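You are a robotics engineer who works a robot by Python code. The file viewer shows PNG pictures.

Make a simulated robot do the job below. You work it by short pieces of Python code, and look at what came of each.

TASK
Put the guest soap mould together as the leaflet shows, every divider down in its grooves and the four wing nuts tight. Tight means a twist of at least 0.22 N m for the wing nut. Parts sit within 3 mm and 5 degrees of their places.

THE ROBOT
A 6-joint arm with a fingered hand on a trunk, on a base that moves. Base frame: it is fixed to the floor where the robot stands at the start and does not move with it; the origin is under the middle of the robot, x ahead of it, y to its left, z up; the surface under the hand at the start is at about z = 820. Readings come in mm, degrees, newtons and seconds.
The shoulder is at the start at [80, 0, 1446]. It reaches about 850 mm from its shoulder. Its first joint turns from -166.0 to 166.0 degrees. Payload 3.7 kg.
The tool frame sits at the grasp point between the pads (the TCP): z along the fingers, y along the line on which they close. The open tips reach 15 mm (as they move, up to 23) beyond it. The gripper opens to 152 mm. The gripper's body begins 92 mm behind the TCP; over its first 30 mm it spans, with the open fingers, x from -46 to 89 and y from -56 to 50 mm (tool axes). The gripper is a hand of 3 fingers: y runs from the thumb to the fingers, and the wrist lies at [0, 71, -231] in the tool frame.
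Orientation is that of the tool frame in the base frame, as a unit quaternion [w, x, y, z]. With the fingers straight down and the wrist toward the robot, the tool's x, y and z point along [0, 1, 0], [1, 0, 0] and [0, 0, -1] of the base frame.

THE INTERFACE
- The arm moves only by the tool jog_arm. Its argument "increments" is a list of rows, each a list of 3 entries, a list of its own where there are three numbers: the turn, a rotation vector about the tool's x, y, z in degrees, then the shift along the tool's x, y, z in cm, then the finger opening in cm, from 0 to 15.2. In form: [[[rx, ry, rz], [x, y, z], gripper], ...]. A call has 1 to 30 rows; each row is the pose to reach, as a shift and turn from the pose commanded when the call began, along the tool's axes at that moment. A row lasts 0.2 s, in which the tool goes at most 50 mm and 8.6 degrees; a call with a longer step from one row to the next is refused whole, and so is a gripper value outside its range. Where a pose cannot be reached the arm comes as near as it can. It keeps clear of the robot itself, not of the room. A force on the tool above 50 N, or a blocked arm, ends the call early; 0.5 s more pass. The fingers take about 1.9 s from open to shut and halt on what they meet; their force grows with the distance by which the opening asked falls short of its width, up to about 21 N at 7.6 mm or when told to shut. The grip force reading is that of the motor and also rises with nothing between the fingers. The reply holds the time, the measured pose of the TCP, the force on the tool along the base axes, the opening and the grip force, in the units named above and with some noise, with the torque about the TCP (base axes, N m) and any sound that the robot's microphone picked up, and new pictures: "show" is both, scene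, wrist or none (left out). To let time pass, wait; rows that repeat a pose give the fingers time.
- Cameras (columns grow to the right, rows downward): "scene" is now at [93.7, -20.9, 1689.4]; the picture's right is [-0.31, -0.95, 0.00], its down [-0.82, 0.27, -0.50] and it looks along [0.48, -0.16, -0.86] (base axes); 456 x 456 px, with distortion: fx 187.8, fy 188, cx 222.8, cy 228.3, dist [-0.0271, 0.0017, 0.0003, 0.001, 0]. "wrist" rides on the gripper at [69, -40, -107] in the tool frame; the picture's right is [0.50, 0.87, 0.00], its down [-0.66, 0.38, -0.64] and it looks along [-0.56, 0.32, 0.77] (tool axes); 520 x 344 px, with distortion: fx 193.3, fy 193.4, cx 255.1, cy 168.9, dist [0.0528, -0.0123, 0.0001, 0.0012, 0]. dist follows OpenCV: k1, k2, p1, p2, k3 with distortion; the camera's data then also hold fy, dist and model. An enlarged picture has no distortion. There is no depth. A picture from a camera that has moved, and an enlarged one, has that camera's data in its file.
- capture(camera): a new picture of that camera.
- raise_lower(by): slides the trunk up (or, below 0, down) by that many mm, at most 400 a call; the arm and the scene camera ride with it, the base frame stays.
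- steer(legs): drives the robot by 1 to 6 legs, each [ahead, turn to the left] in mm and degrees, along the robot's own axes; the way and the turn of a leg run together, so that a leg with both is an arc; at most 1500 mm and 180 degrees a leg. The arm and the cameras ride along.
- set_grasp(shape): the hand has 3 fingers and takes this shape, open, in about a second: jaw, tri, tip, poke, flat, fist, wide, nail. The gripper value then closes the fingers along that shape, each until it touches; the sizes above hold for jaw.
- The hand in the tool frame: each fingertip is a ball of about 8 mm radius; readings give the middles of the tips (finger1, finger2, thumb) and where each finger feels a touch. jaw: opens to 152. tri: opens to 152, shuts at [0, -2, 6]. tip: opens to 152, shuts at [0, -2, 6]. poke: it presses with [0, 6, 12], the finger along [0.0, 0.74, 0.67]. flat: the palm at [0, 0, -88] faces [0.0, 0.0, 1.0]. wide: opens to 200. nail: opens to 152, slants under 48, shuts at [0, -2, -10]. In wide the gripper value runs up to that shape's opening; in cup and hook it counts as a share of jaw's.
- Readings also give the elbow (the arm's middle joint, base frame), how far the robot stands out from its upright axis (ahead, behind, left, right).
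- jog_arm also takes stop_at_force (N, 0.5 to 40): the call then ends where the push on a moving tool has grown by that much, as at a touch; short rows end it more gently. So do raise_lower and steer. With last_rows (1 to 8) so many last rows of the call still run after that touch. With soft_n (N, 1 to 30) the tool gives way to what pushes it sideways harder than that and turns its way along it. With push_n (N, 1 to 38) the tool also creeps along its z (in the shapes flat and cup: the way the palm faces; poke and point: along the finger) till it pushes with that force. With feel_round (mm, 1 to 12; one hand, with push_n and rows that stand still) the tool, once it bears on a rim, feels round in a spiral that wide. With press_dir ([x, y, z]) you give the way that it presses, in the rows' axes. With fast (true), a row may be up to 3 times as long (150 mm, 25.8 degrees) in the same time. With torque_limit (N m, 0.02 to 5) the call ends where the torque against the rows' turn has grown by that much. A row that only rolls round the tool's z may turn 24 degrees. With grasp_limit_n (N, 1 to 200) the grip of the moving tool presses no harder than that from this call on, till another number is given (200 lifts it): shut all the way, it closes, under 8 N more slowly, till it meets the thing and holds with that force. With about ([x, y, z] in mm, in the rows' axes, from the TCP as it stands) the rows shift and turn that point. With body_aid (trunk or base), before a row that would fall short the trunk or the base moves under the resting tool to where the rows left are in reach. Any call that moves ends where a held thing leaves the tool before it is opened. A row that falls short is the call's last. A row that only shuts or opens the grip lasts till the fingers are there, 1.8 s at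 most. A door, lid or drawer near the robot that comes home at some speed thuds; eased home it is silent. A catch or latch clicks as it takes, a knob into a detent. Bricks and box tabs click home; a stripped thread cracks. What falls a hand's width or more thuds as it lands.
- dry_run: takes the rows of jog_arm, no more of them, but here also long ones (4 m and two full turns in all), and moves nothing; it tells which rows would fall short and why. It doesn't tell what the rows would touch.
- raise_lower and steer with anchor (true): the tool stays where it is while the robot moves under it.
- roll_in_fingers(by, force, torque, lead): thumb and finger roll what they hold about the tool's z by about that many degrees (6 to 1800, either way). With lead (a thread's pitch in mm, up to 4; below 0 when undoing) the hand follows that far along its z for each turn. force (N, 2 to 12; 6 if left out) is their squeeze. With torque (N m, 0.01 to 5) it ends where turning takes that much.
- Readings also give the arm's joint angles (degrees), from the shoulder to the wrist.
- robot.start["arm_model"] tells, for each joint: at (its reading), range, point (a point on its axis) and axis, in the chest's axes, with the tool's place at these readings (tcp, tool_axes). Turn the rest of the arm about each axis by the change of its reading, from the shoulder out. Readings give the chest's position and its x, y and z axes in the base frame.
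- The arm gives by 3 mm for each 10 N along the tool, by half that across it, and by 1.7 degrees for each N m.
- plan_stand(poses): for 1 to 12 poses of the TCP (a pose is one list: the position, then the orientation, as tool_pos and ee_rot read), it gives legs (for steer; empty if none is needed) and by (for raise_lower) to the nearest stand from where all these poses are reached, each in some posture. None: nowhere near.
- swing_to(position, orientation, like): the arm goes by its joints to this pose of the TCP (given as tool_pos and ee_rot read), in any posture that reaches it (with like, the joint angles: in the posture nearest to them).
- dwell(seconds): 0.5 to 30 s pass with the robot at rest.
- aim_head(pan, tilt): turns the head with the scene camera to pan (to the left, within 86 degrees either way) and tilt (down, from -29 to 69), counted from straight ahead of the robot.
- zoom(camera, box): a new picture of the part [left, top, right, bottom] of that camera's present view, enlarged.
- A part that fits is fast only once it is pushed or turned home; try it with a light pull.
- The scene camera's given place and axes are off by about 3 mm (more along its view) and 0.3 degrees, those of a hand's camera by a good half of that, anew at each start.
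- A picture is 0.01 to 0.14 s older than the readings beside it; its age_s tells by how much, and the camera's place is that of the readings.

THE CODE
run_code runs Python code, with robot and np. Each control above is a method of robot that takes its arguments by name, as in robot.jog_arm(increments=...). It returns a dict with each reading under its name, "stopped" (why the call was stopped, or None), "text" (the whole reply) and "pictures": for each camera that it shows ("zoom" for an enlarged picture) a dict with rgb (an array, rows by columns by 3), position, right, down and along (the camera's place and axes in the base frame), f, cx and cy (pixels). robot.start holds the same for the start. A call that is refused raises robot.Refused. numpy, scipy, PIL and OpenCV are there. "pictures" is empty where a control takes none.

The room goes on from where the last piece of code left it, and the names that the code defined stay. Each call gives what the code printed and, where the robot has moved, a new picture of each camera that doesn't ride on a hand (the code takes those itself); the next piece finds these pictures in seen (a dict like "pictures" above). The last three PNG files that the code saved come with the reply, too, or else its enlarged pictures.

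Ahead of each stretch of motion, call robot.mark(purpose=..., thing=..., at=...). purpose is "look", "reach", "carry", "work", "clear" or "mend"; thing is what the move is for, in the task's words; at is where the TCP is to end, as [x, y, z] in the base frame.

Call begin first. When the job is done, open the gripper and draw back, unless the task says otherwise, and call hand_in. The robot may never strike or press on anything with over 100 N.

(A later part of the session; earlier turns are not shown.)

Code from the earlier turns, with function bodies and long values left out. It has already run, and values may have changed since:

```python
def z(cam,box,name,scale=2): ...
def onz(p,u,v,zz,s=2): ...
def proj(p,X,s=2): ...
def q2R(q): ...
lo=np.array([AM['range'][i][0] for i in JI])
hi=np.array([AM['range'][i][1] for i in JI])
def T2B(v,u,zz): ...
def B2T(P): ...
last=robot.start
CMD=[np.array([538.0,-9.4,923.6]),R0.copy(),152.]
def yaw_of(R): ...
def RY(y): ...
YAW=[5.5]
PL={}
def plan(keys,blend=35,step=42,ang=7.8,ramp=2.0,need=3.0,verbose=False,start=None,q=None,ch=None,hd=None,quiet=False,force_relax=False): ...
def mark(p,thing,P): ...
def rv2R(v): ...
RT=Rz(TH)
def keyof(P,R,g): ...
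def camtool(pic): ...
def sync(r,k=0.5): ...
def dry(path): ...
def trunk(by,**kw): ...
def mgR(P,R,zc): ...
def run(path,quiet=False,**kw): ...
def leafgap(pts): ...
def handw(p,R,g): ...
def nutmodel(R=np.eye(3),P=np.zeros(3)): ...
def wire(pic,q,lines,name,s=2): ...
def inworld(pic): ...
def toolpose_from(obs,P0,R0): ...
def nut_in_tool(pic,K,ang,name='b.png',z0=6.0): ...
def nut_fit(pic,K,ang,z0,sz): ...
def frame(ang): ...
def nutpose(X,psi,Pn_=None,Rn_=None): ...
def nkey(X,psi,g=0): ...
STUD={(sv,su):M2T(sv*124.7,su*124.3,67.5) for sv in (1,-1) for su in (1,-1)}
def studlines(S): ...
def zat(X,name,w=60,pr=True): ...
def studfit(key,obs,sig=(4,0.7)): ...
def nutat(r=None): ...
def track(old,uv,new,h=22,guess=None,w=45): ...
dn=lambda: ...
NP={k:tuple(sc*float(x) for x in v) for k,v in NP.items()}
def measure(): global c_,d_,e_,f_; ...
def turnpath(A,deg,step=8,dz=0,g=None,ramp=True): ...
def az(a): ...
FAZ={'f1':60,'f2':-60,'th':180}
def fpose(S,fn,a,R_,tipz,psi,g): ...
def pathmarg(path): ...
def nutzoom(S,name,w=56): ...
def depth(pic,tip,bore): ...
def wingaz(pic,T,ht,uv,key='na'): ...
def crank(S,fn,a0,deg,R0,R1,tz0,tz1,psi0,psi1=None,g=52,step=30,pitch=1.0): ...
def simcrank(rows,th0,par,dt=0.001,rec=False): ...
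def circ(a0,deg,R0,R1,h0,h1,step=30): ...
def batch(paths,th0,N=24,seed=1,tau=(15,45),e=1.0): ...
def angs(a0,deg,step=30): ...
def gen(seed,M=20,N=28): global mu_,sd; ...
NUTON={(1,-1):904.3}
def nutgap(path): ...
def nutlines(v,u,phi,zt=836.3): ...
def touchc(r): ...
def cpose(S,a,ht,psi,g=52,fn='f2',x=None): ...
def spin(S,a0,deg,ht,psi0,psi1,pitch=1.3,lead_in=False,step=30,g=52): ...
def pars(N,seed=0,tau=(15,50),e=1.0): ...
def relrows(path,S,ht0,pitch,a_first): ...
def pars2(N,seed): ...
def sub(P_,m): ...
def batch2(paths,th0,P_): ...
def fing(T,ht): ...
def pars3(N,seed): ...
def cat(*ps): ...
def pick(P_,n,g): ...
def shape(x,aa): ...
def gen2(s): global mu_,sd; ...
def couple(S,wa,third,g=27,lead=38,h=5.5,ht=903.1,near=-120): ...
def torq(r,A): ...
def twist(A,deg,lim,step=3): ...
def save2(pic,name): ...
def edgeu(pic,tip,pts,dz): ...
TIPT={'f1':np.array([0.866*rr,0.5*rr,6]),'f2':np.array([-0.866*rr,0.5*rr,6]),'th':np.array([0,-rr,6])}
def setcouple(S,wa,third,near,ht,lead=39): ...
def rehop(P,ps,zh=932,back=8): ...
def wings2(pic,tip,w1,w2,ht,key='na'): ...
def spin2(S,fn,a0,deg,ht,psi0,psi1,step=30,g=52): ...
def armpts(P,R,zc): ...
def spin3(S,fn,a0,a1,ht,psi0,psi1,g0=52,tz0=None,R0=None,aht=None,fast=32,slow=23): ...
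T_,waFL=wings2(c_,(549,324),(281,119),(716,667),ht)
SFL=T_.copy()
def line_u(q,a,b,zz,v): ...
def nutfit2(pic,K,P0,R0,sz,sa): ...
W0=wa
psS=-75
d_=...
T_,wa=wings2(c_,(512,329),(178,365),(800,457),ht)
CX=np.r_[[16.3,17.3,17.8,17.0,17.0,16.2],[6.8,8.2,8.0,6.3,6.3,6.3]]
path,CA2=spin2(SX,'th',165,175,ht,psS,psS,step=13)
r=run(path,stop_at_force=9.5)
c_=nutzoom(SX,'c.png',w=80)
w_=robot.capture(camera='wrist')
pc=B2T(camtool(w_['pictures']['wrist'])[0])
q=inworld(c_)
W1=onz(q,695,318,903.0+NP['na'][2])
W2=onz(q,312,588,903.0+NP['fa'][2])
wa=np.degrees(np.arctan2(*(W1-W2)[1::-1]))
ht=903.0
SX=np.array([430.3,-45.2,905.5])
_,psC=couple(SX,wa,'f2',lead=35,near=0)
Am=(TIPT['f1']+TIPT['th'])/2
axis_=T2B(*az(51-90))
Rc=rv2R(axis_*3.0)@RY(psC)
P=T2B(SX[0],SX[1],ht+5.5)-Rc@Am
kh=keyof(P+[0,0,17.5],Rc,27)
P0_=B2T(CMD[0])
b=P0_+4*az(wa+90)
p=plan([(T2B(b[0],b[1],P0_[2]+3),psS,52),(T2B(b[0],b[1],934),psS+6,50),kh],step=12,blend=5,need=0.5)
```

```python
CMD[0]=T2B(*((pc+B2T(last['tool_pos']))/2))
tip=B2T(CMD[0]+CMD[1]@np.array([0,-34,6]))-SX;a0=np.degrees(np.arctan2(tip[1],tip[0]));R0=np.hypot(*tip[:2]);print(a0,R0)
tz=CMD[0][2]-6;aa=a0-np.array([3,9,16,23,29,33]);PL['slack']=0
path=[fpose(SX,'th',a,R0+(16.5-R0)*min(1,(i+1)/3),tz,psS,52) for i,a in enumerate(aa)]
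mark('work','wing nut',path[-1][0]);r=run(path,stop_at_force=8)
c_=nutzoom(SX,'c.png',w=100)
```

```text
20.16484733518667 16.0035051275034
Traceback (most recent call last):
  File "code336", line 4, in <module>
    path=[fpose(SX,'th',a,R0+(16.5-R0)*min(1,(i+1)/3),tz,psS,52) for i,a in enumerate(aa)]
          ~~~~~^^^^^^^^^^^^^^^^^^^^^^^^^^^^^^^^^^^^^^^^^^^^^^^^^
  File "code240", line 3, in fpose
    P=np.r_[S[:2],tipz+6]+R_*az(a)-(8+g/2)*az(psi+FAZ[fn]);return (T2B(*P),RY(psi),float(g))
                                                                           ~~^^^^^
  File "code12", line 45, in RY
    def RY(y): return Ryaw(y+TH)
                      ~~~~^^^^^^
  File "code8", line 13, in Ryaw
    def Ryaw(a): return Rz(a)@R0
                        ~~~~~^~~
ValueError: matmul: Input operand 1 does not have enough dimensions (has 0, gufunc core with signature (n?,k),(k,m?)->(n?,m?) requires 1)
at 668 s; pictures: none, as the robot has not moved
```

```python
R0=np.array([[0,1,0],[1,0,0],[0,0,-1.]])
print(np.round(RY(-75),3)); print(np.round(CMD[1],3)); print(CMD[0],B2T(CMD[0]),CMD[2])
import inspect
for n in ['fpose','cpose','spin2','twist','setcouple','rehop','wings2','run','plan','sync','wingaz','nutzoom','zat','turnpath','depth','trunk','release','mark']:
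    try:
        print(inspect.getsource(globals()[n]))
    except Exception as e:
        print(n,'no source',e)
print({k:last[k] for k in last if k not in('text','pictures')})
```

```text
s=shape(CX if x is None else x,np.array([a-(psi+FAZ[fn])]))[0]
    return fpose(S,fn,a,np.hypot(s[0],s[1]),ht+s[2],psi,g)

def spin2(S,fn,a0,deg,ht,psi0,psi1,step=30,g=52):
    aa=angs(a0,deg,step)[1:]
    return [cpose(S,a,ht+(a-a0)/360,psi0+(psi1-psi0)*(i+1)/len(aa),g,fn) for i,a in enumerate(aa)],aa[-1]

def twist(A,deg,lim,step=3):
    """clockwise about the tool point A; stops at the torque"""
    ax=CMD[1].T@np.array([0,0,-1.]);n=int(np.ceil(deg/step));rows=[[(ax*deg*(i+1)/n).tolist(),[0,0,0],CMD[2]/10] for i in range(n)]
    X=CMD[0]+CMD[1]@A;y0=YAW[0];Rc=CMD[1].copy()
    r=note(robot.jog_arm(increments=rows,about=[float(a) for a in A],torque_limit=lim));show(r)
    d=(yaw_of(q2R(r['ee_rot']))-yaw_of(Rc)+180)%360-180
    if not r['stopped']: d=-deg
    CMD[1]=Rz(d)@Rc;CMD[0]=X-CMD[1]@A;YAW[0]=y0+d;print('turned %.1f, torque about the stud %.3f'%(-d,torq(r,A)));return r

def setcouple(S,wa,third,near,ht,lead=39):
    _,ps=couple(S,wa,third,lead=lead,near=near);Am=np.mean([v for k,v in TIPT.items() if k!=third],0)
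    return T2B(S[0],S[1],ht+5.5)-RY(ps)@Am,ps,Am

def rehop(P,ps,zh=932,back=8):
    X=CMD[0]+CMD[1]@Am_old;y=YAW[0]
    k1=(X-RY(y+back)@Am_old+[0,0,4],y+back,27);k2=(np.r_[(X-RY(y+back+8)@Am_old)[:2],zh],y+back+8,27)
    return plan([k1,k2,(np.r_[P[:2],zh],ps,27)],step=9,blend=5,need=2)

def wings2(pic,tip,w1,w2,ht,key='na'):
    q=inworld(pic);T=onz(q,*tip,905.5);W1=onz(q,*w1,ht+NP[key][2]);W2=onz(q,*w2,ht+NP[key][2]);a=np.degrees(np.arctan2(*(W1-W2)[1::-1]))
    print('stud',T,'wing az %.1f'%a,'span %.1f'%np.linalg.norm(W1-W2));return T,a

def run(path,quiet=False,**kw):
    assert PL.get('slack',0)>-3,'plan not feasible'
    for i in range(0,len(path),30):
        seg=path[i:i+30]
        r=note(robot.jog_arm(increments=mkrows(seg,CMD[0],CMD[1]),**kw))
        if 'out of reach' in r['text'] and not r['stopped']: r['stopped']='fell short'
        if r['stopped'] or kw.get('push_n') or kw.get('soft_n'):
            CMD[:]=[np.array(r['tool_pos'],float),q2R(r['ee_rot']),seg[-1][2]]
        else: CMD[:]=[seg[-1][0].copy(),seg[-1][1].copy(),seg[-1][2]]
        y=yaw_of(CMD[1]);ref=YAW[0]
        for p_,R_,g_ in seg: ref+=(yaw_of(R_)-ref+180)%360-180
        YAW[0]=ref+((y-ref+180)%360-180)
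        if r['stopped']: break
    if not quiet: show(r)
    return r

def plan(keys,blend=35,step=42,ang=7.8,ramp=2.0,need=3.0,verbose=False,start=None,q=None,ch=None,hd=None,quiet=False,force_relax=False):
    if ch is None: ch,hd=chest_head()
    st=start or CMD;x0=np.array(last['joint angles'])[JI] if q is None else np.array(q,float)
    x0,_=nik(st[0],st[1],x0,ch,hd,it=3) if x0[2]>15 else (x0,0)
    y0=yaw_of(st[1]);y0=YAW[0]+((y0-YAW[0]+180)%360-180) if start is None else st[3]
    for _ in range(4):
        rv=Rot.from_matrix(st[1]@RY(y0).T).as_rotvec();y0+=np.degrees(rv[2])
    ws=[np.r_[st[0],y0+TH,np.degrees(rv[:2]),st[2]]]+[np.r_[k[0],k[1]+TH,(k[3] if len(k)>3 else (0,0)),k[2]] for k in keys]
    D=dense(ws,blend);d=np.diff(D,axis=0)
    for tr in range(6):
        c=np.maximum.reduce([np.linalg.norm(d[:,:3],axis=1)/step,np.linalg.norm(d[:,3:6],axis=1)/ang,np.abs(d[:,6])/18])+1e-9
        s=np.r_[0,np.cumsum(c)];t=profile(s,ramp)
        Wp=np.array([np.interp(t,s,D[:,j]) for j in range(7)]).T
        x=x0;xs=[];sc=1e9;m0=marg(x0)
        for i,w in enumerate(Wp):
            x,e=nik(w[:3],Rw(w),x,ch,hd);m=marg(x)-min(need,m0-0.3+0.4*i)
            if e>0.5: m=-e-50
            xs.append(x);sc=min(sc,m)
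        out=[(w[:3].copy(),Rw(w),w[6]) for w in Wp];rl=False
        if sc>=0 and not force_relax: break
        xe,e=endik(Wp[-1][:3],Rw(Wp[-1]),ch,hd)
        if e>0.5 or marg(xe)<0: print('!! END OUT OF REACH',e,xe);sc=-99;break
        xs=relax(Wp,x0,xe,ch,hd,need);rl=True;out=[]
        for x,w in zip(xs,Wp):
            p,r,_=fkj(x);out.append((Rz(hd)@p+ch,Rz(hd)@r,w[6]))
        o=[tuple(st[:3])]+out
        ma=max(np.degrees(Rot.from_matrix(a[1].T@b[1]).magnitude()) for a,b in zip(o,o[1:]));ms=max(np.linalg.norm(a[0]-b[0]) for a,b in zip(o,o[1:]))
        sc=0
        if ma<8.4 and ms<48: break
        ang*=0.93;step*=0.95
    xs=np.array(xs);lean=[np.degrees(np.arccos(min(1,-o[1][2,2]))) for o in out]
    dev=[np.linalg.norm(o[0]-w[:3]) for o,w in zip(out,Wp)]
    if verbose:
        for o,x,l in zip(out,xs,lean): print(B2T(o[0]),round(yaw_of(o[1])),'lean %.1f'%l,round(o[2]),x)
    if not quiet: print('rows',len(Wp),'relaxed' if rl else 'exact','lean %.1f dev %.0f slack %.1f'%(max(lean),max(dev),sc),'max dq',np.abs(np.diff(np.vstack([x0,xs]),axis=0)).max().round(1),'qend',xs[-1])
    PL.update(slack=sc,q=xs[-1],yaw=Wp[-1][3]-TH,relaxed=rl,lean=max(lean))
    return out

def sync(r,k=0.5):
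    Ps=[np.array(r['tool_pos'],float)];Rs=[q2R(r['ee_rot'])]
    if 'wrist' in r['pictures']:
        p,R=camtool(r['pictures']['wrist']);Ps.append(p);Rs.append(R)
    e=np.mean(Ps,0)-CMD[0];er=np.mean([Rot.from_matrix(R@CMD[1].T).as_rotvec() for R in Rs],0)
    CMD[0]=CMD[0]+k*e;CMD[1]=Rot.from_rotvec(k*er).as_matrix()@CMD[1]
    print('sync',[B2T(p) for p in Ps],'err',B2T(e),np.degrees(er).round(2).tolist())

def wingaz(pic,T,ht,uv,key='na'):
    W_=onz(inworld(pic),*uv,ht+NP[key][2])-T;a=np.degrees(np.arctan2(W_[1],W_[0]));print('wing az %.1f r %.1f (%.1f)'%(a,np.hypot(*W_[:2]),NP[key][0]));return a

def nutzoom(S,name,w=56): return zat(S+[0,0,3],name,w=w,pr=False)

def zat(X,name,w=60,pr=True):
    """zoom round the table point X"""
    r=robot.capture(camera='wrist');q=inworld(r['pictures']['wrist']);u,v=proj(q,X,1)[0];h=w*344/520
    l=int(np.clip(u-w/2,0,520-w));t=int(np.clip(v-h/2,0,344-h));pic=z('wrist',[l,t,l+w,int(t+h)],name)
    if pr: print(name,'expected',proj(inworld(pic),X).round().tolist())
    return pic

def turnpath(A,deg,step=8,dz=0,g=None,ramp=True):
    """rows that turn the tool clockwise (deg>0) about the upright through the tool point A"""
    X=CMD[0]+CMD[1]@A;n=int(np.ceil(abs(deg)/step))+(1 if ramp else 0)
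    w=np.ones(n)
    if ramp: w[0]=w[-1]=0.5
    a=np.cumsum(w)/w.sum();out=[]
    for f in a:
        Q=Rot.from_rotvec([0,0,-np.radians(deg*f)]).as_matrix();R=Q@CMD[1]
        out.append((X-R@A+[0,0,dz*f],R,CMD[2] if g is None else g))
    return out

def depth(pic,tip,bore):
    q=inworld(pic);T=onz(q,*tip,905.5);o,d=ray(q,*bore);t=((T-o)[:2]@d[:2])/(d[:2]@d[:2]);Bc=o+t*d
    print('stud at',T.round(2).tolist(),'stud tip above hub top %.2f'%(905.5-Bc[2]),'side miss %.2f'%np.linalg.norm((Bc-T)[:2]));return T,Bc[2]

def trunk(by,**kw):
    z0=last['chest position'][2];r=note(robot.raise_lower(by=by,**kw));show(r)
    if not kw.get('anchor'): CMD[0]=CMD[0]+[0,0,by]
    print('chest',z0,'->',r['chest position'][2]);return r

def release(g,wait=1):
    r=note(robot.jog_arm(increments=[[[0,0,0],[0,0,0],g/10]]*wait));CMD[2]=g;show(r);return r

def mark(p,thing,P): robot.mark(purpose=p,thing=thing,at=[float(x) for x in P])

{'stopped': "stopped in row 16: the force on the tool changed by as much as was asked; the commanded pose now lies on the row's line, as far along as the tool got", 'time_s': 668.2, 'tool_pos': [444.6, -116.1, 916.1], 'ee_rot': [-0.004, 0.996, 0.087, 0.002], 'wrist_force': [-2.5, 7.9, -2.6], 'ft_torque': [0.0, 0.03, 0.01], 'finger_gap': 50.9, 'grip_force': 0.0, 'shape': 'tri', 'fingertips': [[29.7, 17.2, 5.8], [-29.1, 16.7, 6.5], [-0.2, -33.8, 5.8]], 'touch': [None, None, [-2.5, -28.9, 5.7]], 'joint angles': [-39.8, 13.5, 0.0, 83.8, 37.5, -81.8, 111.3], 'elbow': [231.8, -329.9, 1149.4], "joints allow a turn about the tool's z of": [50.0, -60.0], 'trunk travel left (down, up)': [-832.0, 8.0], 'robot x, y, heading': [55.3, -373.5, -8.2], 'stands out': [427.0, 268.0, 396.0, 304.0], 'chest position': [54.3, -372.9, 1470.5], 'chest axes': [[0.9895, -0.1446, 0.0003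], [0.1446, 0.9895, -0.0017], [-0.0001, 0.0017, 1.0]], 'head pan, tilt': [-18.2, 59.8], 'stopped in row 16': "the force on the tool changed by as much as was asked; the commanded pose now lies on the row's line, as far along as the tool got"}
at 668 s; pictures: none, as the robot has not moved
```

```python
print(np.round(RY(-75),3)); print(np.round(CMD[1],3)); print(CMD[0],B2T(CMD[0]),CMD[2],YAW)
print(FAZ,TIPT,NP,NUTON,SX,ht,psS,CX)
pic=nutzoom(SX,'nl_now.png',w=70)
```

```text
[[ 1.   0.2  0. ]
 [ 0.2 -1.   0. ]
 [ 0.   0.  -1. ]]
[[ 1.   0.2  0. ]
 [ 0.2 -1.   0. ]
 [ 0.   0.  -1. ]]
[ 445.1 -115.7  915.9] [454.1 -72.5 915.9] 52.0 [-75]
{'f1': 60, 'f2': -60, 'th': 180} {'f1': array([18.8, 10.8,  6. ]), 'f2': array([-18.8,  10.8,   6. ]), 'th': array([  0. , -21.7,   6. ])} {'c': (0.0, 0.0, 0.0), 'no': (18.093394187346373, 0.0, 9.484588687663331), 'na': (14.325435446697211, 0.0, 11.82493876655521), 'ni': (9.305470484222509, 0.0, 8.926339560735142), 'nl': (18.301394295263325, 0.0, 2.98628379362987), 'fo': (-18.093394187346373, 0.0, 9.484588687663331), 'fa': (-14.325435446697211, 0.0, 11.82493876655521), 'fi': (-9.305470484222509, 0.0, 8.926339560735142), 'fl': (-18.301394295263325, 0.0, 2.98628379362987)} {(1, -1): 902.8, (-1, -1): 902.8, (1, 1): 903.4} [430.3 -45.2 905.5] 903.0 -75 [16.3 17.3 17.8 17.  17.  16.2  6.8  8.2  8.   6.3  6.3  6.3]
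at 668 s; pictures: nl_now.png
```

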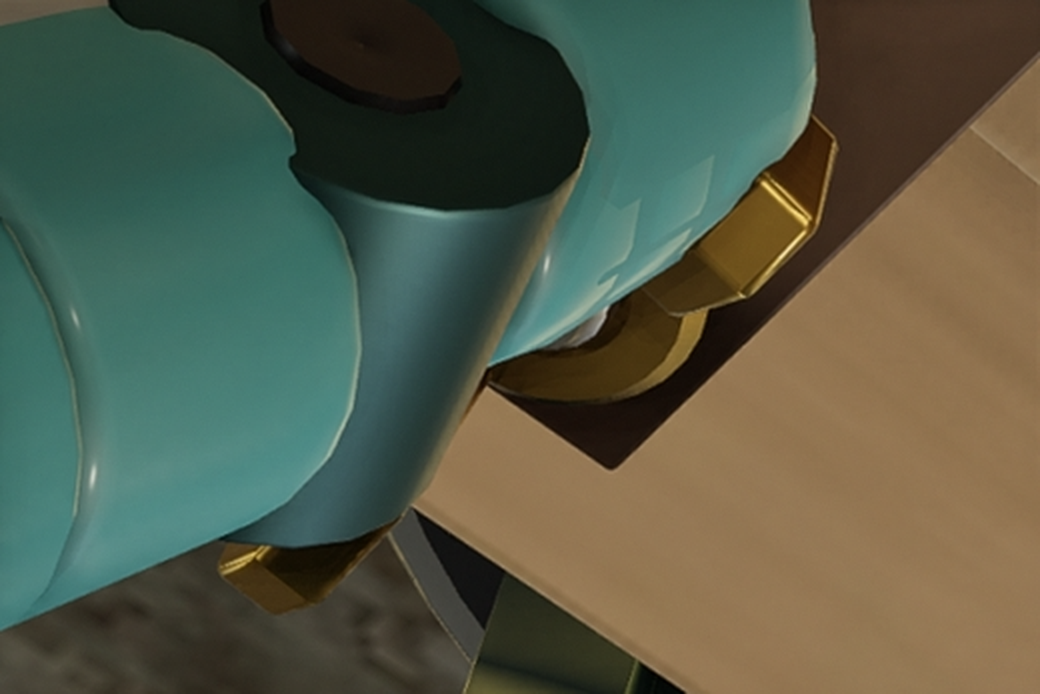

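```python
path=[fpose(SX,'th',a,R_,ht+6.8,psS) for a,R_ in [(15,16.1),(9,16.3),(3,16.4),(-3,16.5),(-7,16.5),(-9,16.5)]]
print(pathmarg(path),nutgap(path),[B2T(p[0]).round(1).tolist() for p in path])
PL['slack']=0
mark('work','near-left wing nut',path[-1][0])
r=run(path,stop_at_force=8)
At=np.array(r['fingertips'][2]);Xs=q2R(r['ee_rot']).T@(T2B(*SX)-np.array(r['tool_pos']));print('torque about stud',torq(r,Xs))
pic=nutzoom(SX,'nl_now.png',w=70)
```

```text
Traceback (most recent call last):
  File "code339", line 1, in <module>
    path=[fpose(SX,'th',a,R_,ht+6.8,psS) for a,R_ in [(15,16.1),(9,16.3),(3,16.4),(-3,16.5),(-7,16.5),(-9,16.5)]]
          ~~~~~^^^^^^^^^^^^^^^^^^^^^^^^^
TypeError: fpose() missing 1 required positional argument: 'g'
at 668 s; pictures: none, as the robot has not moved
```

```python
path=[fpose(SX,'th',a,R_,ht+6.8,psS,52) for a,R_ in [(15,16.1),(9,16.3),(3,16.4),(-3,16.5),(-7,16.5),(-9,16.5)]]
print(pathmarg(path),nutgap(path),[B2T(p[0]).round(1).tolist() for p in path])
PL['slack']=0
mark('work','near-left wing nut',path[-1][0])
r=run(path,stop_at_force=8)
Xs=q2R(r['ee_rot']).T@(T2B(*SX)-np.array(r['tool_pos']));print('torque about stud',torq(r,Xs))
pic=nutzoom(SX,'nl_now.png',w=70)
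```

```text
(np.float64(32.2), np.float64(0.2)) [5, 5, 5, 5, 5, 5] [[454.7, -73.9, 915.8], [455.2, -75.5, 915.8], [455.5, -77.2, 915.8], [455.6, -78.9, 915.8], [455.5, -80.1, 915.8], [455.4, -80.6, 915.8]]
t 669.8 stopped None | T [455.9 -79.5 915. ] yaw -74.9 F(T) [-1.9 11.  -1.7] Tq [0.06, -0.0, -0.09] gap 52.0 gf 0.0 tips [[29.7, 17.2, 5.8], [-29.1, 16.7, 6.5], [-0.1, -35.4, 6.4]]
    touch: [-, -, [-4.1, -30.2, 6.6]] | joints allow a turn about the tool's z of: [50.0, -60.0]
torque about stud 0.12731447518785788
at 670 s; pictures: scene, nl_now.png
```

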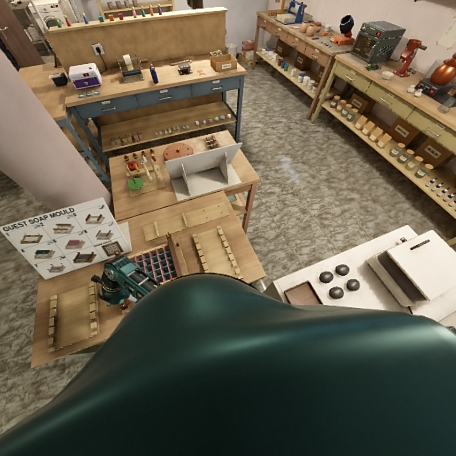

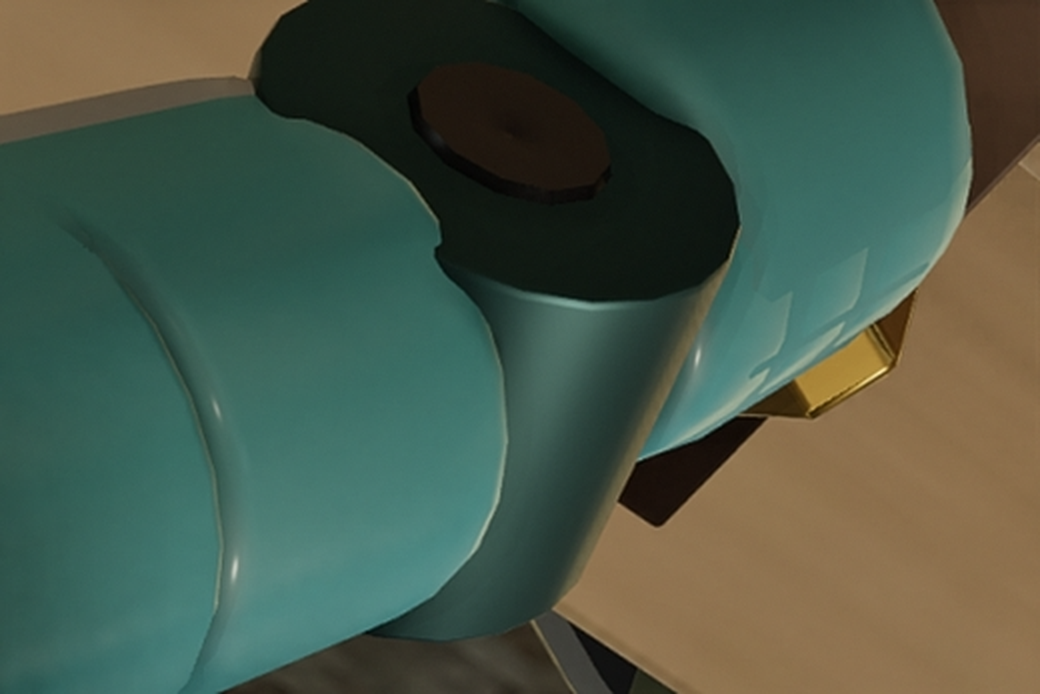

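```python
for wa in (-22,-26,-30,-36):
    P,psC,Am=setcouple(SX,wa,'f2',-30,ht,lead=37)
    print(wa,psC,B2T(P),[mgR(np.r_[B2T(P)[:2],zz],RY(psC),1471) for zz in (914.5,932)],[mgR(B2T(T2B(SX[0],SX[1],ht+5.5)-RY(psC-d)@Am),RY(psC-d),1471) for d in (20,40,60,75)])
```

```text
-22 -15.0 [433.1 -55.7 914.5] [(4, 63), (1, 68)] [(13, 72), (24, 79), (35, 86), (39, 89)]
-26 -19.0 [432.4 -55.9 914.5] [(6, 65), (2, 69)] [(15, 73), (26, 81), (38, 87), (35, 90)]
-30 -23.0 [431.6 -56.  914.5] [(7, 67), (4, 71)] [(17, 75), (28, 82), (40, 88), (30, 90)]
-36 -29.0 [430.5 -56.  914.5] [(10, 69), (7, 73)] [(20, 77), (32, 84), (41, 89), (23, 91)]
at 670 s; pictures: none, as the robot has not moved
```

```python
path=[fpose(SX,'th',a,16.5,ht+7.0,psS,52) for a in (-12,-17,-21)]
PL['slack']=0
mark('work','near-left wing nut',path[-1][0])
r=run(path,stop_at_force=7)
Xs=q2R(r['ee_rot']).T@(T2B(*SX)-np.array(r['tool_pos']));print('torque about stud',torq(r,Xs))
Rr=q2R(r['ee_rot']);tc=B2T(np.array(r['tool_pos'])+Rr@np.array(r['fingertips'][2]))-SX;print('thumb',tc,np.degrees(np.arctan2(tc[1],tc[0])))
if r['touch'][2] is not None:
    n_=B2T(Rr@(np.array(r['touch'][2])-np.array(r['fingertips'][2])));print('normal az',np.degrees(np.arctan2(n_[1],n_[0])))
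```

```text
t 670.9 stopped None | T [455.6 -82.5 917.1] yaw -74.9 F(T) [-1.2 10.5  0.5] Tq [0.03, -0.01, -0.11] gap 51.0 gf 0.1 tips [[29.7, 17.2, 5.8], [-29.1, 16.7, 6.5], [0.2, -34.4, 6.3]]
    touch: [-, -, [-4.0, -29.8, 5.8]] | joints allow a turn about the tool's z of: [50.0, -60.0]
torque about stud 0.11118725197421041
thumb [16.5 -4.1  5.3] -13.775640041114602
normal az -117.26314286992974
at 671 s; pictures: scene
```

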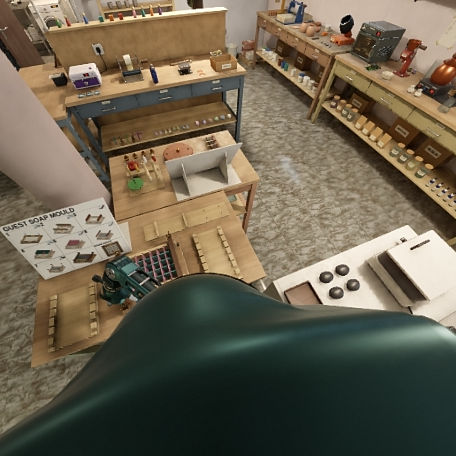

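```python
P,psC,Am=setcouple(SX,-38,'f2',-30,ht,lead=37)
k0=fpose(SX,'th',2,17.5,ht+9,psS,52)
k1=fpose(SX,'th',6,17,932-6,psS+3,50)
path=plan([(k0[0],psS,52),(k1[0],psS+3,50),(np.r_[P[:2],932],psC,27)],step=9,blend=5,need=2)
print(pathmarg(path),nutgap(path),PL)
NUTON[(-1,1)]=903.0
print(nutgap(path))
assert not PL['relaxed']
mark('reach','near-left wing nut',P)
r=run(path,stop_at_force=15) if False else run(path)
r2=dict(last);r2['pictures']=robot.capture(camera='wrist')['pictures'];sync(r2,0)
pic=z('wrist',[205,100,305,175],'nl_h.png');print(proj(inworld(pic),SX))
```

```text
rows 10 exact lean 0.0 dev 0 slack 6.4 max dq 5.4 qend [ -43.7   21.9   74.7   39.6 -106.6   80.3]
(np.float64(8.4), np.float64(5.4)) [5, 8, 13, 13, 11, 11, 12, 13, 15, 16] {'slack': np.float64(6.353617488568688), 'q': array([ -43.7,   21.9,   74.7,   39.6, -106.6,   80.3]), 'yaw': np.float64(-31.0), 'lean': np.float64(1.2074182697257333e-06), 'relaxed': False}
[-9, -9, -2, 1, 1, 1, 1, 1, 1, 1]
t 673.3 stopped None | T [431.4 -60.4 930.5] yaw -30.8 F(T) [ 0.6 -0.   0.1] Tq [0.01, 0.0, 0.02] gap 25.4 gf 0.1 tips [[17.1, 9.8, 5.5], [-16.7, 9.6, 5.4], [0.2, -21.1, 5.3]]
    joints allow a turn about the tool's z of: [90.0, -10.0]
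sync [array([431.4, -60.4, 930.5]), array([431.5, -60.9, 929.4])] err [ 1.3 -4.6 -2.1] [-0.36, 0.14, 0.27]
[[521.7 226.1]]
at 673 s; pictures: scene, nl_h.png
```

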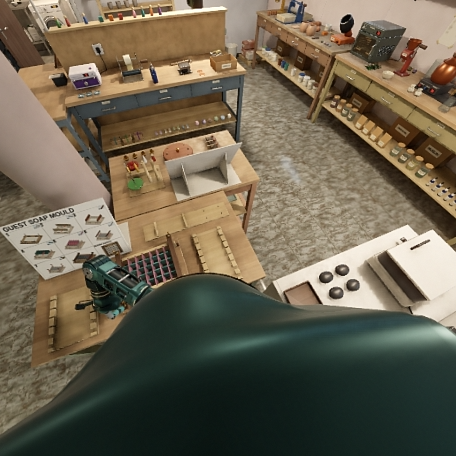

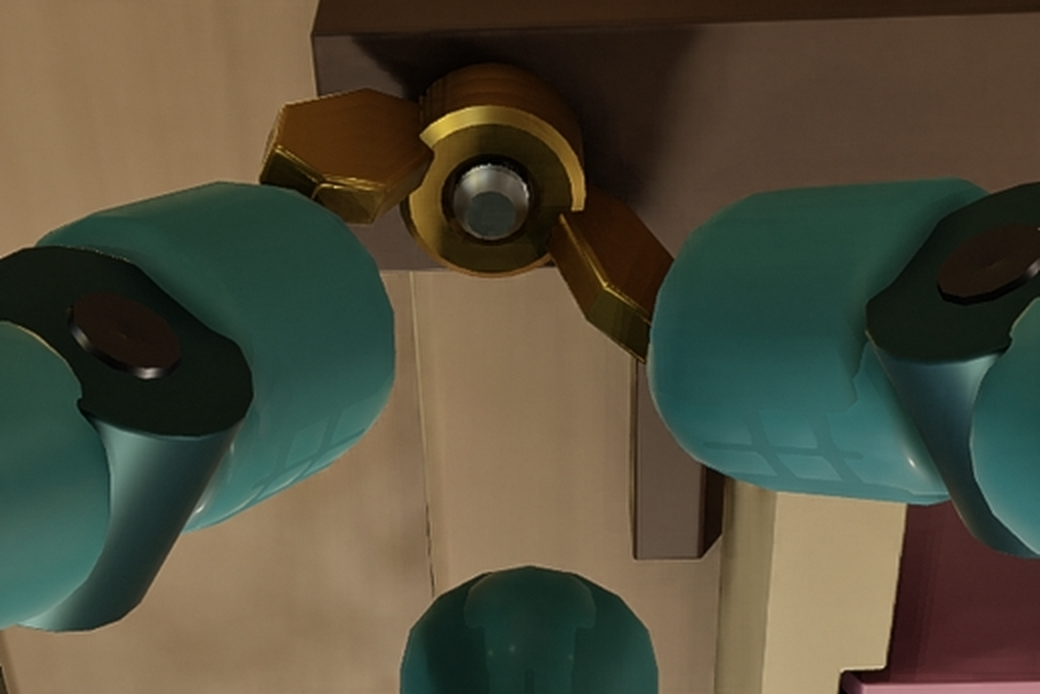

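```python
T_,wa=wings2(pic,(495,213),(320,192),(606,290),ht)
print(last['text'][:900])
r3=robot.capture(camera='wrist');print(r3.keys());print(B2T(camtool(r3['pictures']['wrist'])[0]),B2T(CMD[0]))
print(r3['text'][:600])
```

```text
stud [428.2 -44.  905.5] wing az 158.2 span 22.8
time_s: 673.3
tool_pos: [423.6, -101.5, 930.5]
ee_rot: [0.002, 0.892, 0.452, -0.002]
wrist_force: [0.6, -0.1, 0.1]
ft_torque: [0.01, 0.0, 0.02]
finger_gap: 25.4
grip_force: 0.1
shape: tri
fingertips: [[17.1, 9.8, 5.5], [-16.7, 9.6, 5.4], [0.2, -21.1, 5.3]]
joint angles: [-43.5, 22.0, 0.0, 74.1, 39.2, -106.8, 79.7]
elbow: [264.1, -294.9, 1167.0]
joints allow a turn about the tool's z of: [90.0, -10.0]
trunk travel left (down, up): [-832.0, 8.0]
robot x, y, heading: [55.3, -373.5, -8.2]
stands out: [450.0, 268.0, 435.0, 304.0]
chest position: [54.8, -375.2, 1471.4]
chest axes: [[0.9895, -0.1446, 0.0], [0.1446, 0.9895, -0.0002], [0.0, 0.0002, 1.0]]
head pan, tilt: [-18.2, 59.8]
dict_keys(['stopped', 'text', 'taken', 'pictures'])
[431.5 -60.9 929.4] [430.1 -56.  932. ]
taken
at 673 s; pictures: none, as the robot has not moved
```

```python
r2=dict(last);r2['pictures']=r3['pictures'];sync(r2,1.0)
print(B2T(CMD[0]),yaw_of(CMD[1]))
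from PIL import Image,ImageDraw
q=inworld(pic)
im=Image.fromarray(pic['rgb']).resize((pic['rgb'].shape[1]*2,pic['rgb'].shape[0]*2));d=ImageDraw.Draw(im)
for wa_,col in ((-38,'red'),(-28,'cyan')):
    for sgn in (1,-1):
        pts=[np.r_[T_[:2],ht]+sgn*NP[k][0]*az(wa_)+[0,0,NP[k][2]] for k in ('nl','no','na','ni')]
        uv=proj(q,np.array(pts));d.line([tuple(x) for x in uv],fill=col,width=2)
im.save('ov.png')
```

```text
sync [array([431.4, -60.4, 930.5]), array([431.5, -60.9, 929.4])] err [ 1.3 -4.6 -2.1] [-0.36, 0.14, 0.27]
[431.4 -60.7 929.9] -30.73031708947746
at 673 s; pictures: ov.png
```

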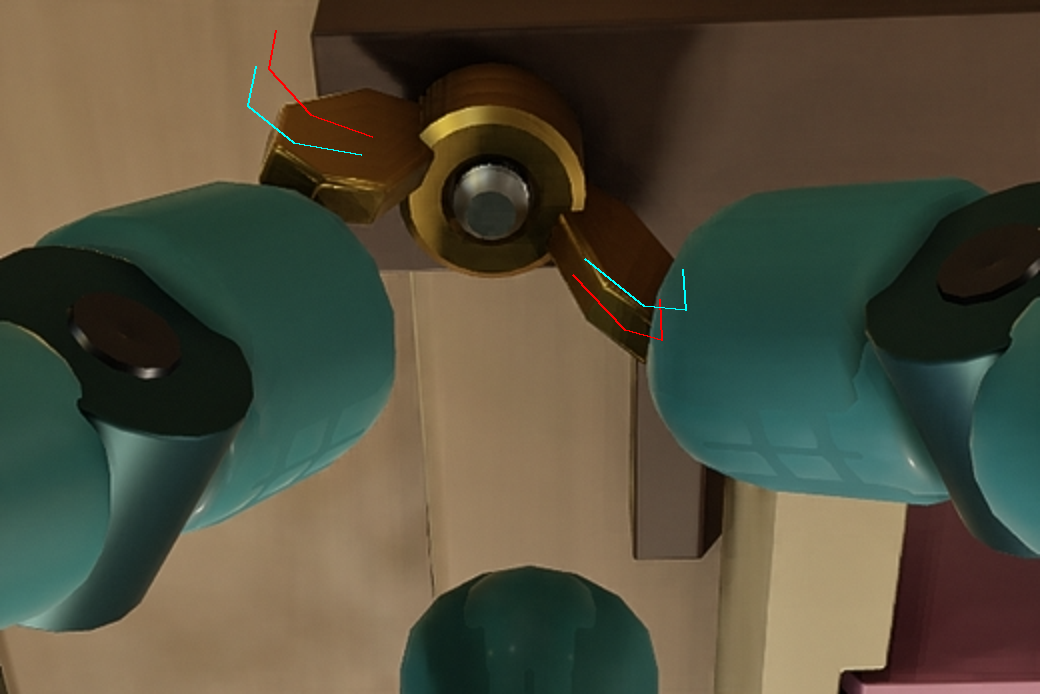

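```python
q=inworld(pic)
T_,hz=depth(pic,(495,213),(492,197))
im=Image.fromarray(pic['rgb']).resize((pic['rgb'].shape[1]*2,pic['rgb'].shape[0]*2));d=ImageDraw.Draw(im)
for wa_,col in ((-38,'red'),(-28,'cyan')):
    for sgn in (1,-1):
        pts=[np.r_[T_[:2],ht]+sgn*NP[k][0]*az(wa_)+[0,0,NP[k][2]] for k in ('nl','no','na','ni')]
        uv=proj(q,np.array(pts));d.line([tuple(x) for x in uv],fill=col,width=2)
im.save('ov.png')
```

```text
stud at [429.47, -47.72, 905.5] stud tip above hub top 2.69 side miss 0.27
at 673 s; pictures: ov.png
```

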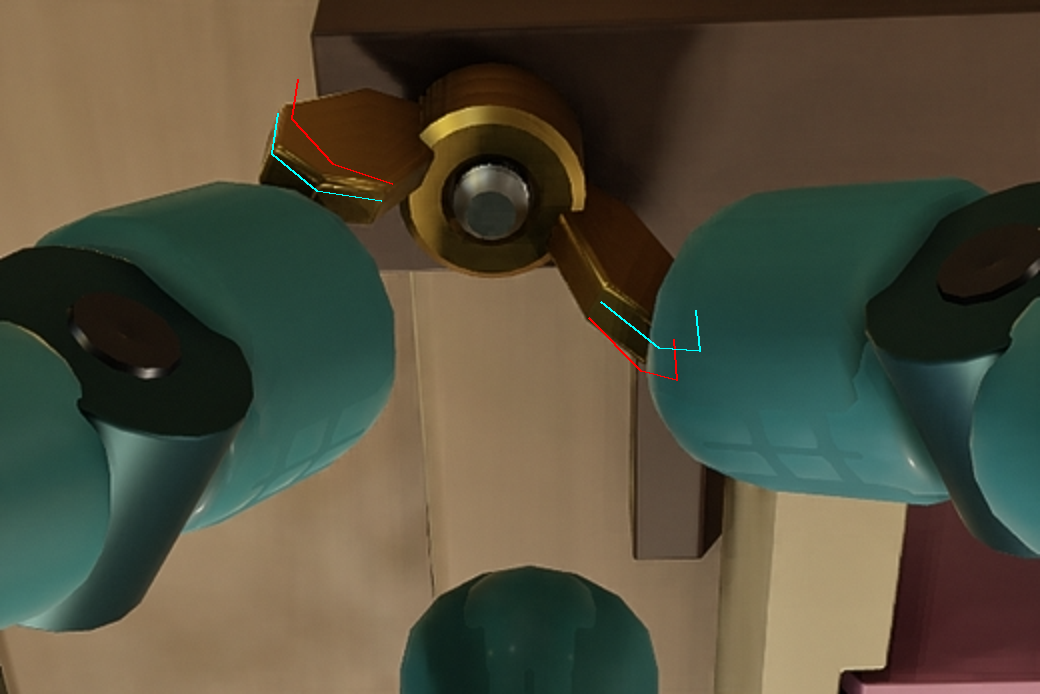

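```python
SN=np.array([429.6,-47.2,905.5])
P,psC,Am=setcouple(SN,-27,'f2',-30,ht,lead=38)
path=plan([(np.r_[P[:2],928.5],psC,27),(P,psC,27)],step=5,blend=2,need=2)
print(psC,B2T(P),pathmarg(path),PL['relaxed'])
assert not PL['relaxed']
mark('reach','near-left wing nut',P)
r=run(path,stop_at_force=4)
pic=z('wrist',[205,100,305,175],'nl_h.png');print(proj(inworld(pic),SN))
```

```text
rows 7 exact lean 0.3 dev 0 slack 1.8 max dq 5.1 qend [ -44.4   25.1   65.5   36.3 -108.9   67. ]
-19.0 [431.7 -57.9 914.5] (np.float64(3.8), np.float64(5.1)) False
t 675.0 stopped None | T [430.7 -58.  915.9] yaw -19.2 F(T) [-0.4  0.1 -0.3] Tq [-0.01, -0.01, 0.01] gap 25.4 gf 0.1 tips [[17.9, 11.3, 6.6], [-18.0, 10.7, 5.8], [0.4, -21.8, 6.4]]
    joints allow a turn about the tool's z of: [100.0, -10.0]
[[521.7 339. ]]
at 675 s; pictures: scene, nl_h.png
```

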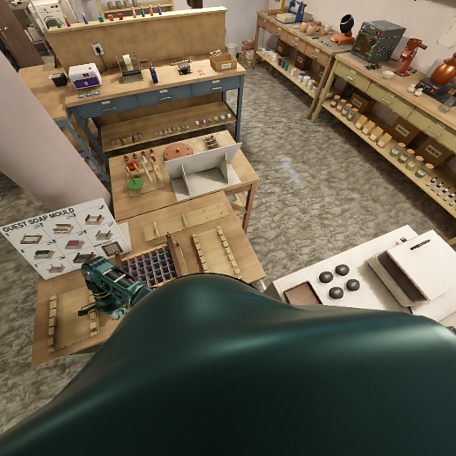

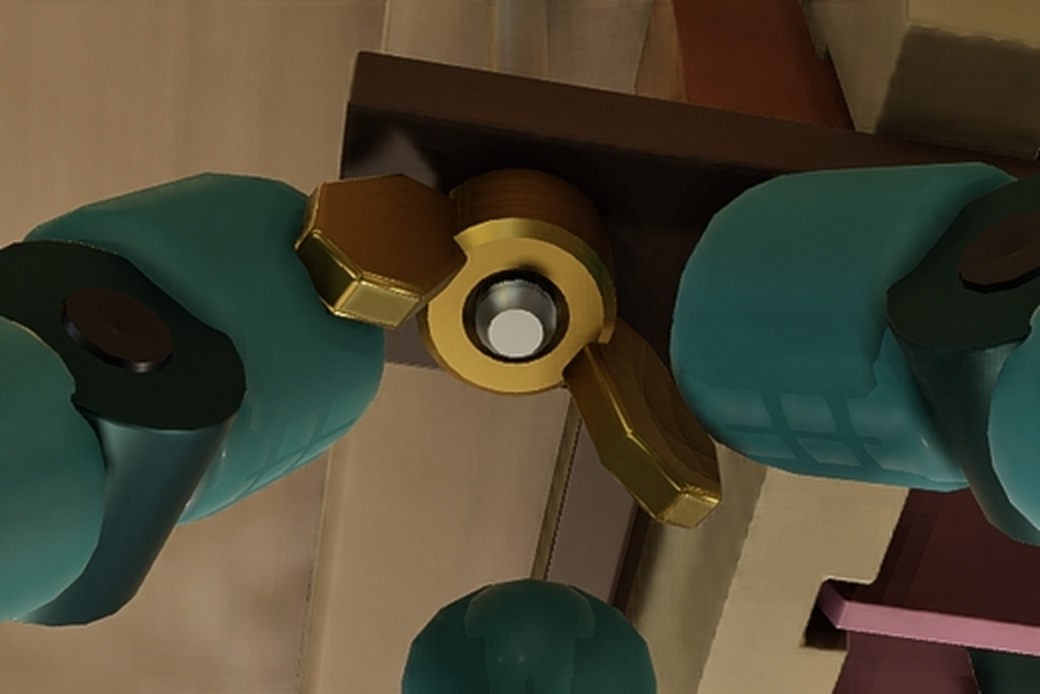

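```python
mark('work','near-left wing nut',T2B(SN[0],SN[1],ht+5.5)-RY(psC-80)@Am)
r=twist(Am,84,0.31,step=3.5)
pic=z('wrist',[205,100,305,175],'nl_h.png')
```

```text
t 682.0 stopped stopped in row 24: the torque grew by the amount asked; the commanded pose is now the measured one | T [418.9 -51.1 916.1] yaw -99.0 F(T) [ 0.3 -2.2  0. ] Tq [0.0, -0.01, 0.26] gap 25.8 gf 0.1 tips [[18.6, 11.7, 5.8], [-18.0, 10.7, 5.8], [0.4, -21.8, 6.4]]
    touch: [[13.6, 12.4, 7.1], -, [3.2, -21.6, 4.9]] | joints allow a turn about the tool's z of: [20.0, -90.0] | stopped in row 24: the torque grew by the amount asked; the commanded pose is now the measured one
turned 80.0, torque about the stud 0.283
at 682 s; pictures: scene, nl_h.png
```

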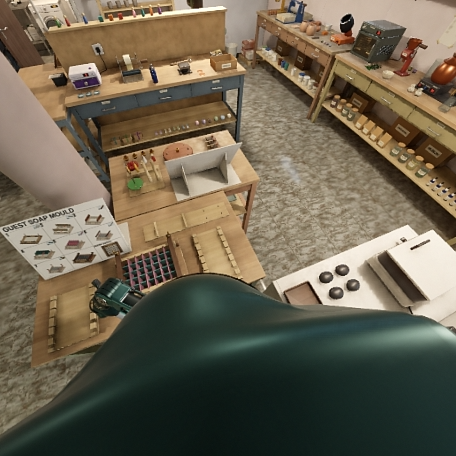

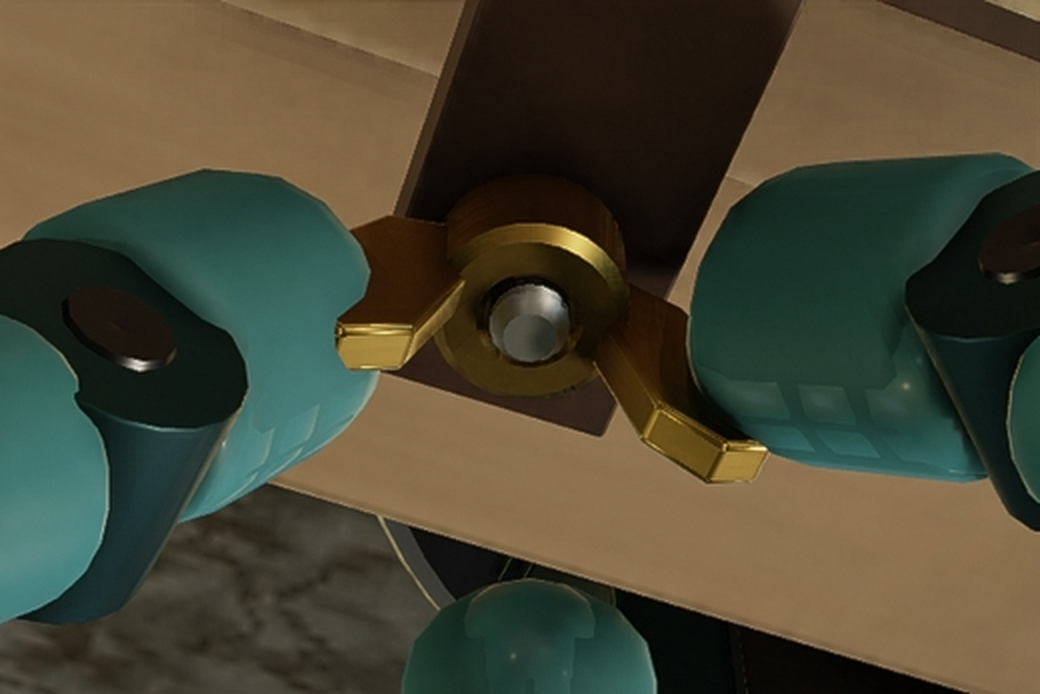

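```python
pp=turnpath(Am,13,step=3.5,ramp=False);print(pathmarg(pp))
mark('work','near-left wing nut',pp[-1][0])
r=twist(Am,13,0.09,step=3.3)
pic=z('wrist',[205,100,305,175],'nl_h.png')
```

```text
(np.float64(13.1), np.float64(4.3))
t 683.9 stopped None | T [417.4 -48.8 915.7] yaw -111.9 F(T) [ 0.2 -1.7 -1.1] Tq [0.02, -0.02, 0.37] gap 26.8 gf 0.1 tips [[20.2, 11.1, 5.8], [-18.0, 10.7, 5.8], [0.4, -21.8, 6.4]]
    touch: [[14.0, 11.7, 6.0], -, [3.4, -22.7, 6.3]] | joints allow a turn about the tool's z of: [10.0, -110.0]
turned 13.0, torque about the stud 0.388
at 684 s; pictures: scene, nl_h.png
```

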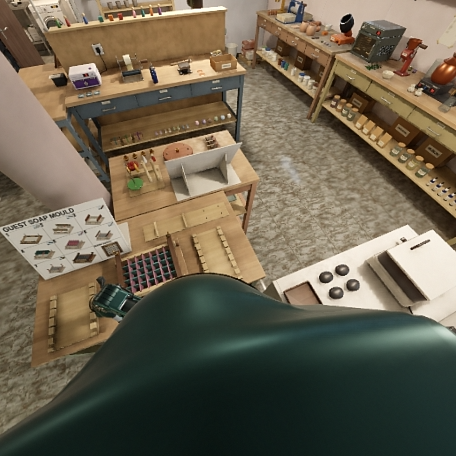

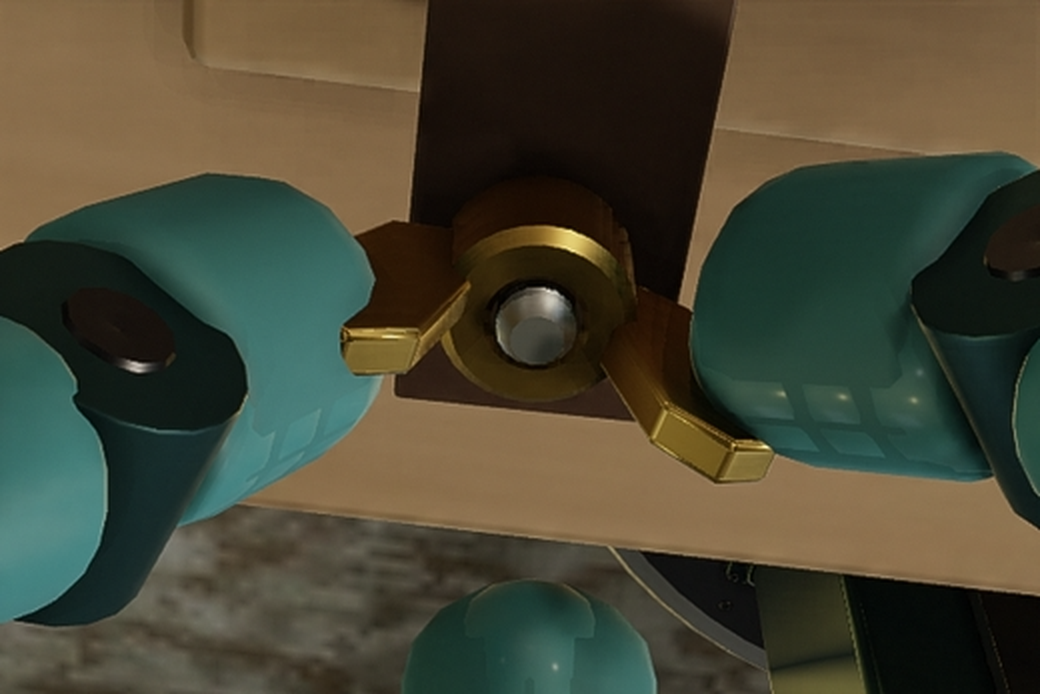

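```python
print(SFL,waFL)
NUTON[(-1,1)]=902.8
SF=np.r_[SFL[:2],905.5]
for zc in (1150,1200,1250,1300):
    print('chest',zc)
    for third in ('f1','f2','th'):
        Am_=np.mean([v for k,v in TIPT.items() if k!=third],0)
        row=[]
        for ps in range(-55,-156,-10):
            P_=T2B(SF[0],SF[1],908.7)-RY(ps)@Am_
            m=mgR(B2T(P_),RY(ps),zc);row.append('%s/%d'%(m if m=='far' else '%d,%d'%m,leafgap(handw(P_,RY(ps),27))))
        print(' ',third,' '.join(row))
for v in (480,520,560,600):
    print(v,[mgR(np.array([v,-70,960.]),RY(-98),zc) for zc in (1471,1400,1330,1260,1197)])
```

```text
[679.2 -44.2 905.5] 36.142527138060764
chest 1150
  f1 far/7 far/7 16,35/9 17,46/13 19,53/20 21,60/24 21,64/23 12,68/25 3,70/28 -5,72/26 -1,72/23
  f2 6,25/20 8,40/22 10,49/25 13,56/29 16,62/36 18,66/40 18,69/38 10,71/38 1,72/40 -6,72/35 0,71/29
  th far/22 11,30/20 15,40/20 17,48/23 20,53/26 22,57/28 20,61/25 11,63/23 2,65/24 -6,65/19 -1,65/13
chest 1200
  f1 far/7 far/7 13,32/9 22,44/13 24,52/20 26,58/24 23,63/23 13,67/25 4,69/28 -5,71/26 -1,71/23
  f2 0,18/20 12,38/22 15,47/25 18,55/29 20,60/36 23,65/40 21,68/38 11,70/38 2,71/40 -6,71/35 0,70/29
  th far/22 7,26/20 19,38/20 22,46/23 25,52/26 28,56/28 22,59/25 13,62/23 3,63/24 -5,64/19 0,64/13
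chest 1250
  f1 far/7 far/7 3,22/9 20,39/13 29,48/20 32,55/24 26,60/23 15,63/25 5,66/28 -4,68/26 0,68/23
  f2 far/20 12,31/22 21,43/25 23,51/29 26,57/36 29,61/40 23,65/38 13,67/38 3,68/40 -6,68/35 1,67/29
  th far/22 far/20 12,31/20 22,41/23 28,47/26 33,52/28 25,56/25 15,59/23 4,60/24 -5,61/19 0,61/13
chest 1300
  f1 far/7 far/7 far/9 7,26/13 21,40/20 29,48/24 29,54/23 18,58/25 6,61/28 -4,62/26 0,63/23
  f2 far/20 far/22 14,33/25 24,43/29 31,50/36 37,56/40 27,59/38 16,62/38 4,63/40 -6,63/35 2,62/29
  th far/22 far/20 far/20 11,30/23 20,39/26 26,45/28 28,49/25 17,52/23 6,54/24 -5,55/19 1,55/13
480 [(35, 92), (25, 103), (12, 111), (1, 115), (-7, 117)]
520 [(38, 83), (26, 95), (14, 102), (4, 107), (-3, 109)]
560 [(40, 73), (28, 85), (17, 93), (7, 98), (0, 99)]
600 [(42, 61), (31, 74), (20, 83), (11, 88), (4, 89)]
at 684 s; pictures: none, as the robot has not moved
```

```python
for v in (620,635,650):
    print(v,[mgR(np.array([v,-68,945.]),RY(-96),zc) for zc in (1471,1400,1330,1260,1225)],leafgap(handw(T2B(v,-68,945),RY(-96),52)))
X=CMD[0]+CMD[1]@Am;y=YAW[0];print(y,B2T(X))
k1=(X-RY(y+14)@Am+[0,0,2],y+14,27)
k2=(np.r_[(X-RY(y+17)@Am)[:2],940],y+17,27)
via=T2B(625,-68,945)
path=plan([k1,k2,(via,-96,52)],step=30,blend=6,need=2,ang=6)
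print(pathmarg(path),nutgap(path),[leafgap(handw(*p)) for p in path],PL['relaxed'])
for p in path: print(B2T(p[0]).round(1),round(yaw_of(p[1]),1),round(p[2]))
```

```text
620 [(28, 47), (35, 64), (24, 74), (15, 80), (11, 82)] 90
635 [(19, 38), (37, 58), (26, 69), (17, 75), (13, 77)] 78
650 [(5, 24), (33, 52), (28, 64), (19, 70), (15, 72)] 66
-111.97685886971423 [429.6 -47.2 908.5]
rows 12 exact lean 0.0 dev 0 slack 13.0 max dq 9.4 qend [-30.5  40.3  44.4  36.2 -64.9 113.7]
(np.float64(15.0), np.float64(9.4)) [-9, -9, -9, 6, 10, 15, 36, 57, 68, 46, 33, 30] [253, 254, 255, 261, 237, 212, 186, 160, 135, 110, 92, 86] False
[418.9 -49.  914.7] -110.5 27
[419.1 -49.8 915.3] -106.1 27
[419.4 -50.9 917.2] -100.2 27
[420.3 -51.8 937. ] -95.4 27
[448.5 -54.1 940.7] -95.1 30
[477.9 -56.4 941.4] -95.3 34
[507.3 -58.7 942.1] -95.4 38
[536.7 -61.  942.8] -95.6 41
[566.2 -63.4 943.6] -95.7 45
[595.6 -65.7 944.3] -95.9 48
[617.6 -67.4 944.8] -96.0 51
[625. -68. 945.] -96.0 52
at 684 s; pictures: none, as the robot has not moved
```

```python
k2=(np.r_[(X-RY(y+17)@Am)[:2],944],y+17,27)
path=plan([k1,k2,(via,-96,52)],step=20,blend=10,need=2,ang=6)
print(pathmarg(path),nutgap(path),PL['relaxed'])
assert not PL['relaxed']
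mark('clear','near-left wing nut',k2[0])
r=run(path[:5]+path[5:]) if False else None
mark('reach','far-left wing nut',via)
r=run(path)
r=trunk(-246,anchor=True)
r2=dict(last);r2['pictures']=robot.capture(camera='wrist')['pictures'];sync(r2,0)
pic=nutzoom(SF,'fl_h.png',w=70)
```

```text
rows 16 exact lean 0.0 dev 0 slack 13.0 max dq 7.1 qend [-30.5  40.3  44.4  36.2 -64.9 113.7]
(np.float64(15.0), np.float64(7.1)) [-9, -9, -9, 2, 13, 13, 15, 24, 38, 52, 66, 68, 54, 40, 32, 30] False
t 687.5 stopped None | T [622.7 -70.8 945.4] yaw -96.2 F(T) [-0.6 -0.4  1.2] Tq [-0.0, 0.01, 0.01] gap 51.5 gf 0.2 tips [[29.5, 16.5, 5.8], [-28.9, 17.4, 5.5], [-0.4, -33.4, 6.2]]
    joints allow a turn about the tool's z of: [40.0, -20.0]
t 691.5 stopped None | T [622.7 -70.3 947.8] yaw -96.2 F(T) [-0.3 -0.7 -0.4] Tq [-0.01, -0.01, 0.0] gap 51.5 gf 0.0 tips [[29.5, 16.5, 5.8], [-28.9, 17.4, 5.5], [-0.4, -33.4, 6.2]]
chest 1471.9 -> 1226.6
sync [array([622.7, -70.3, 947.8]), array([624.6, -70.5, 947.6])] err [-1.4 -2.4  2.7] [0.18, 0.1, -0.26]
at 692 s; pictures: scene, fl_h.png
```

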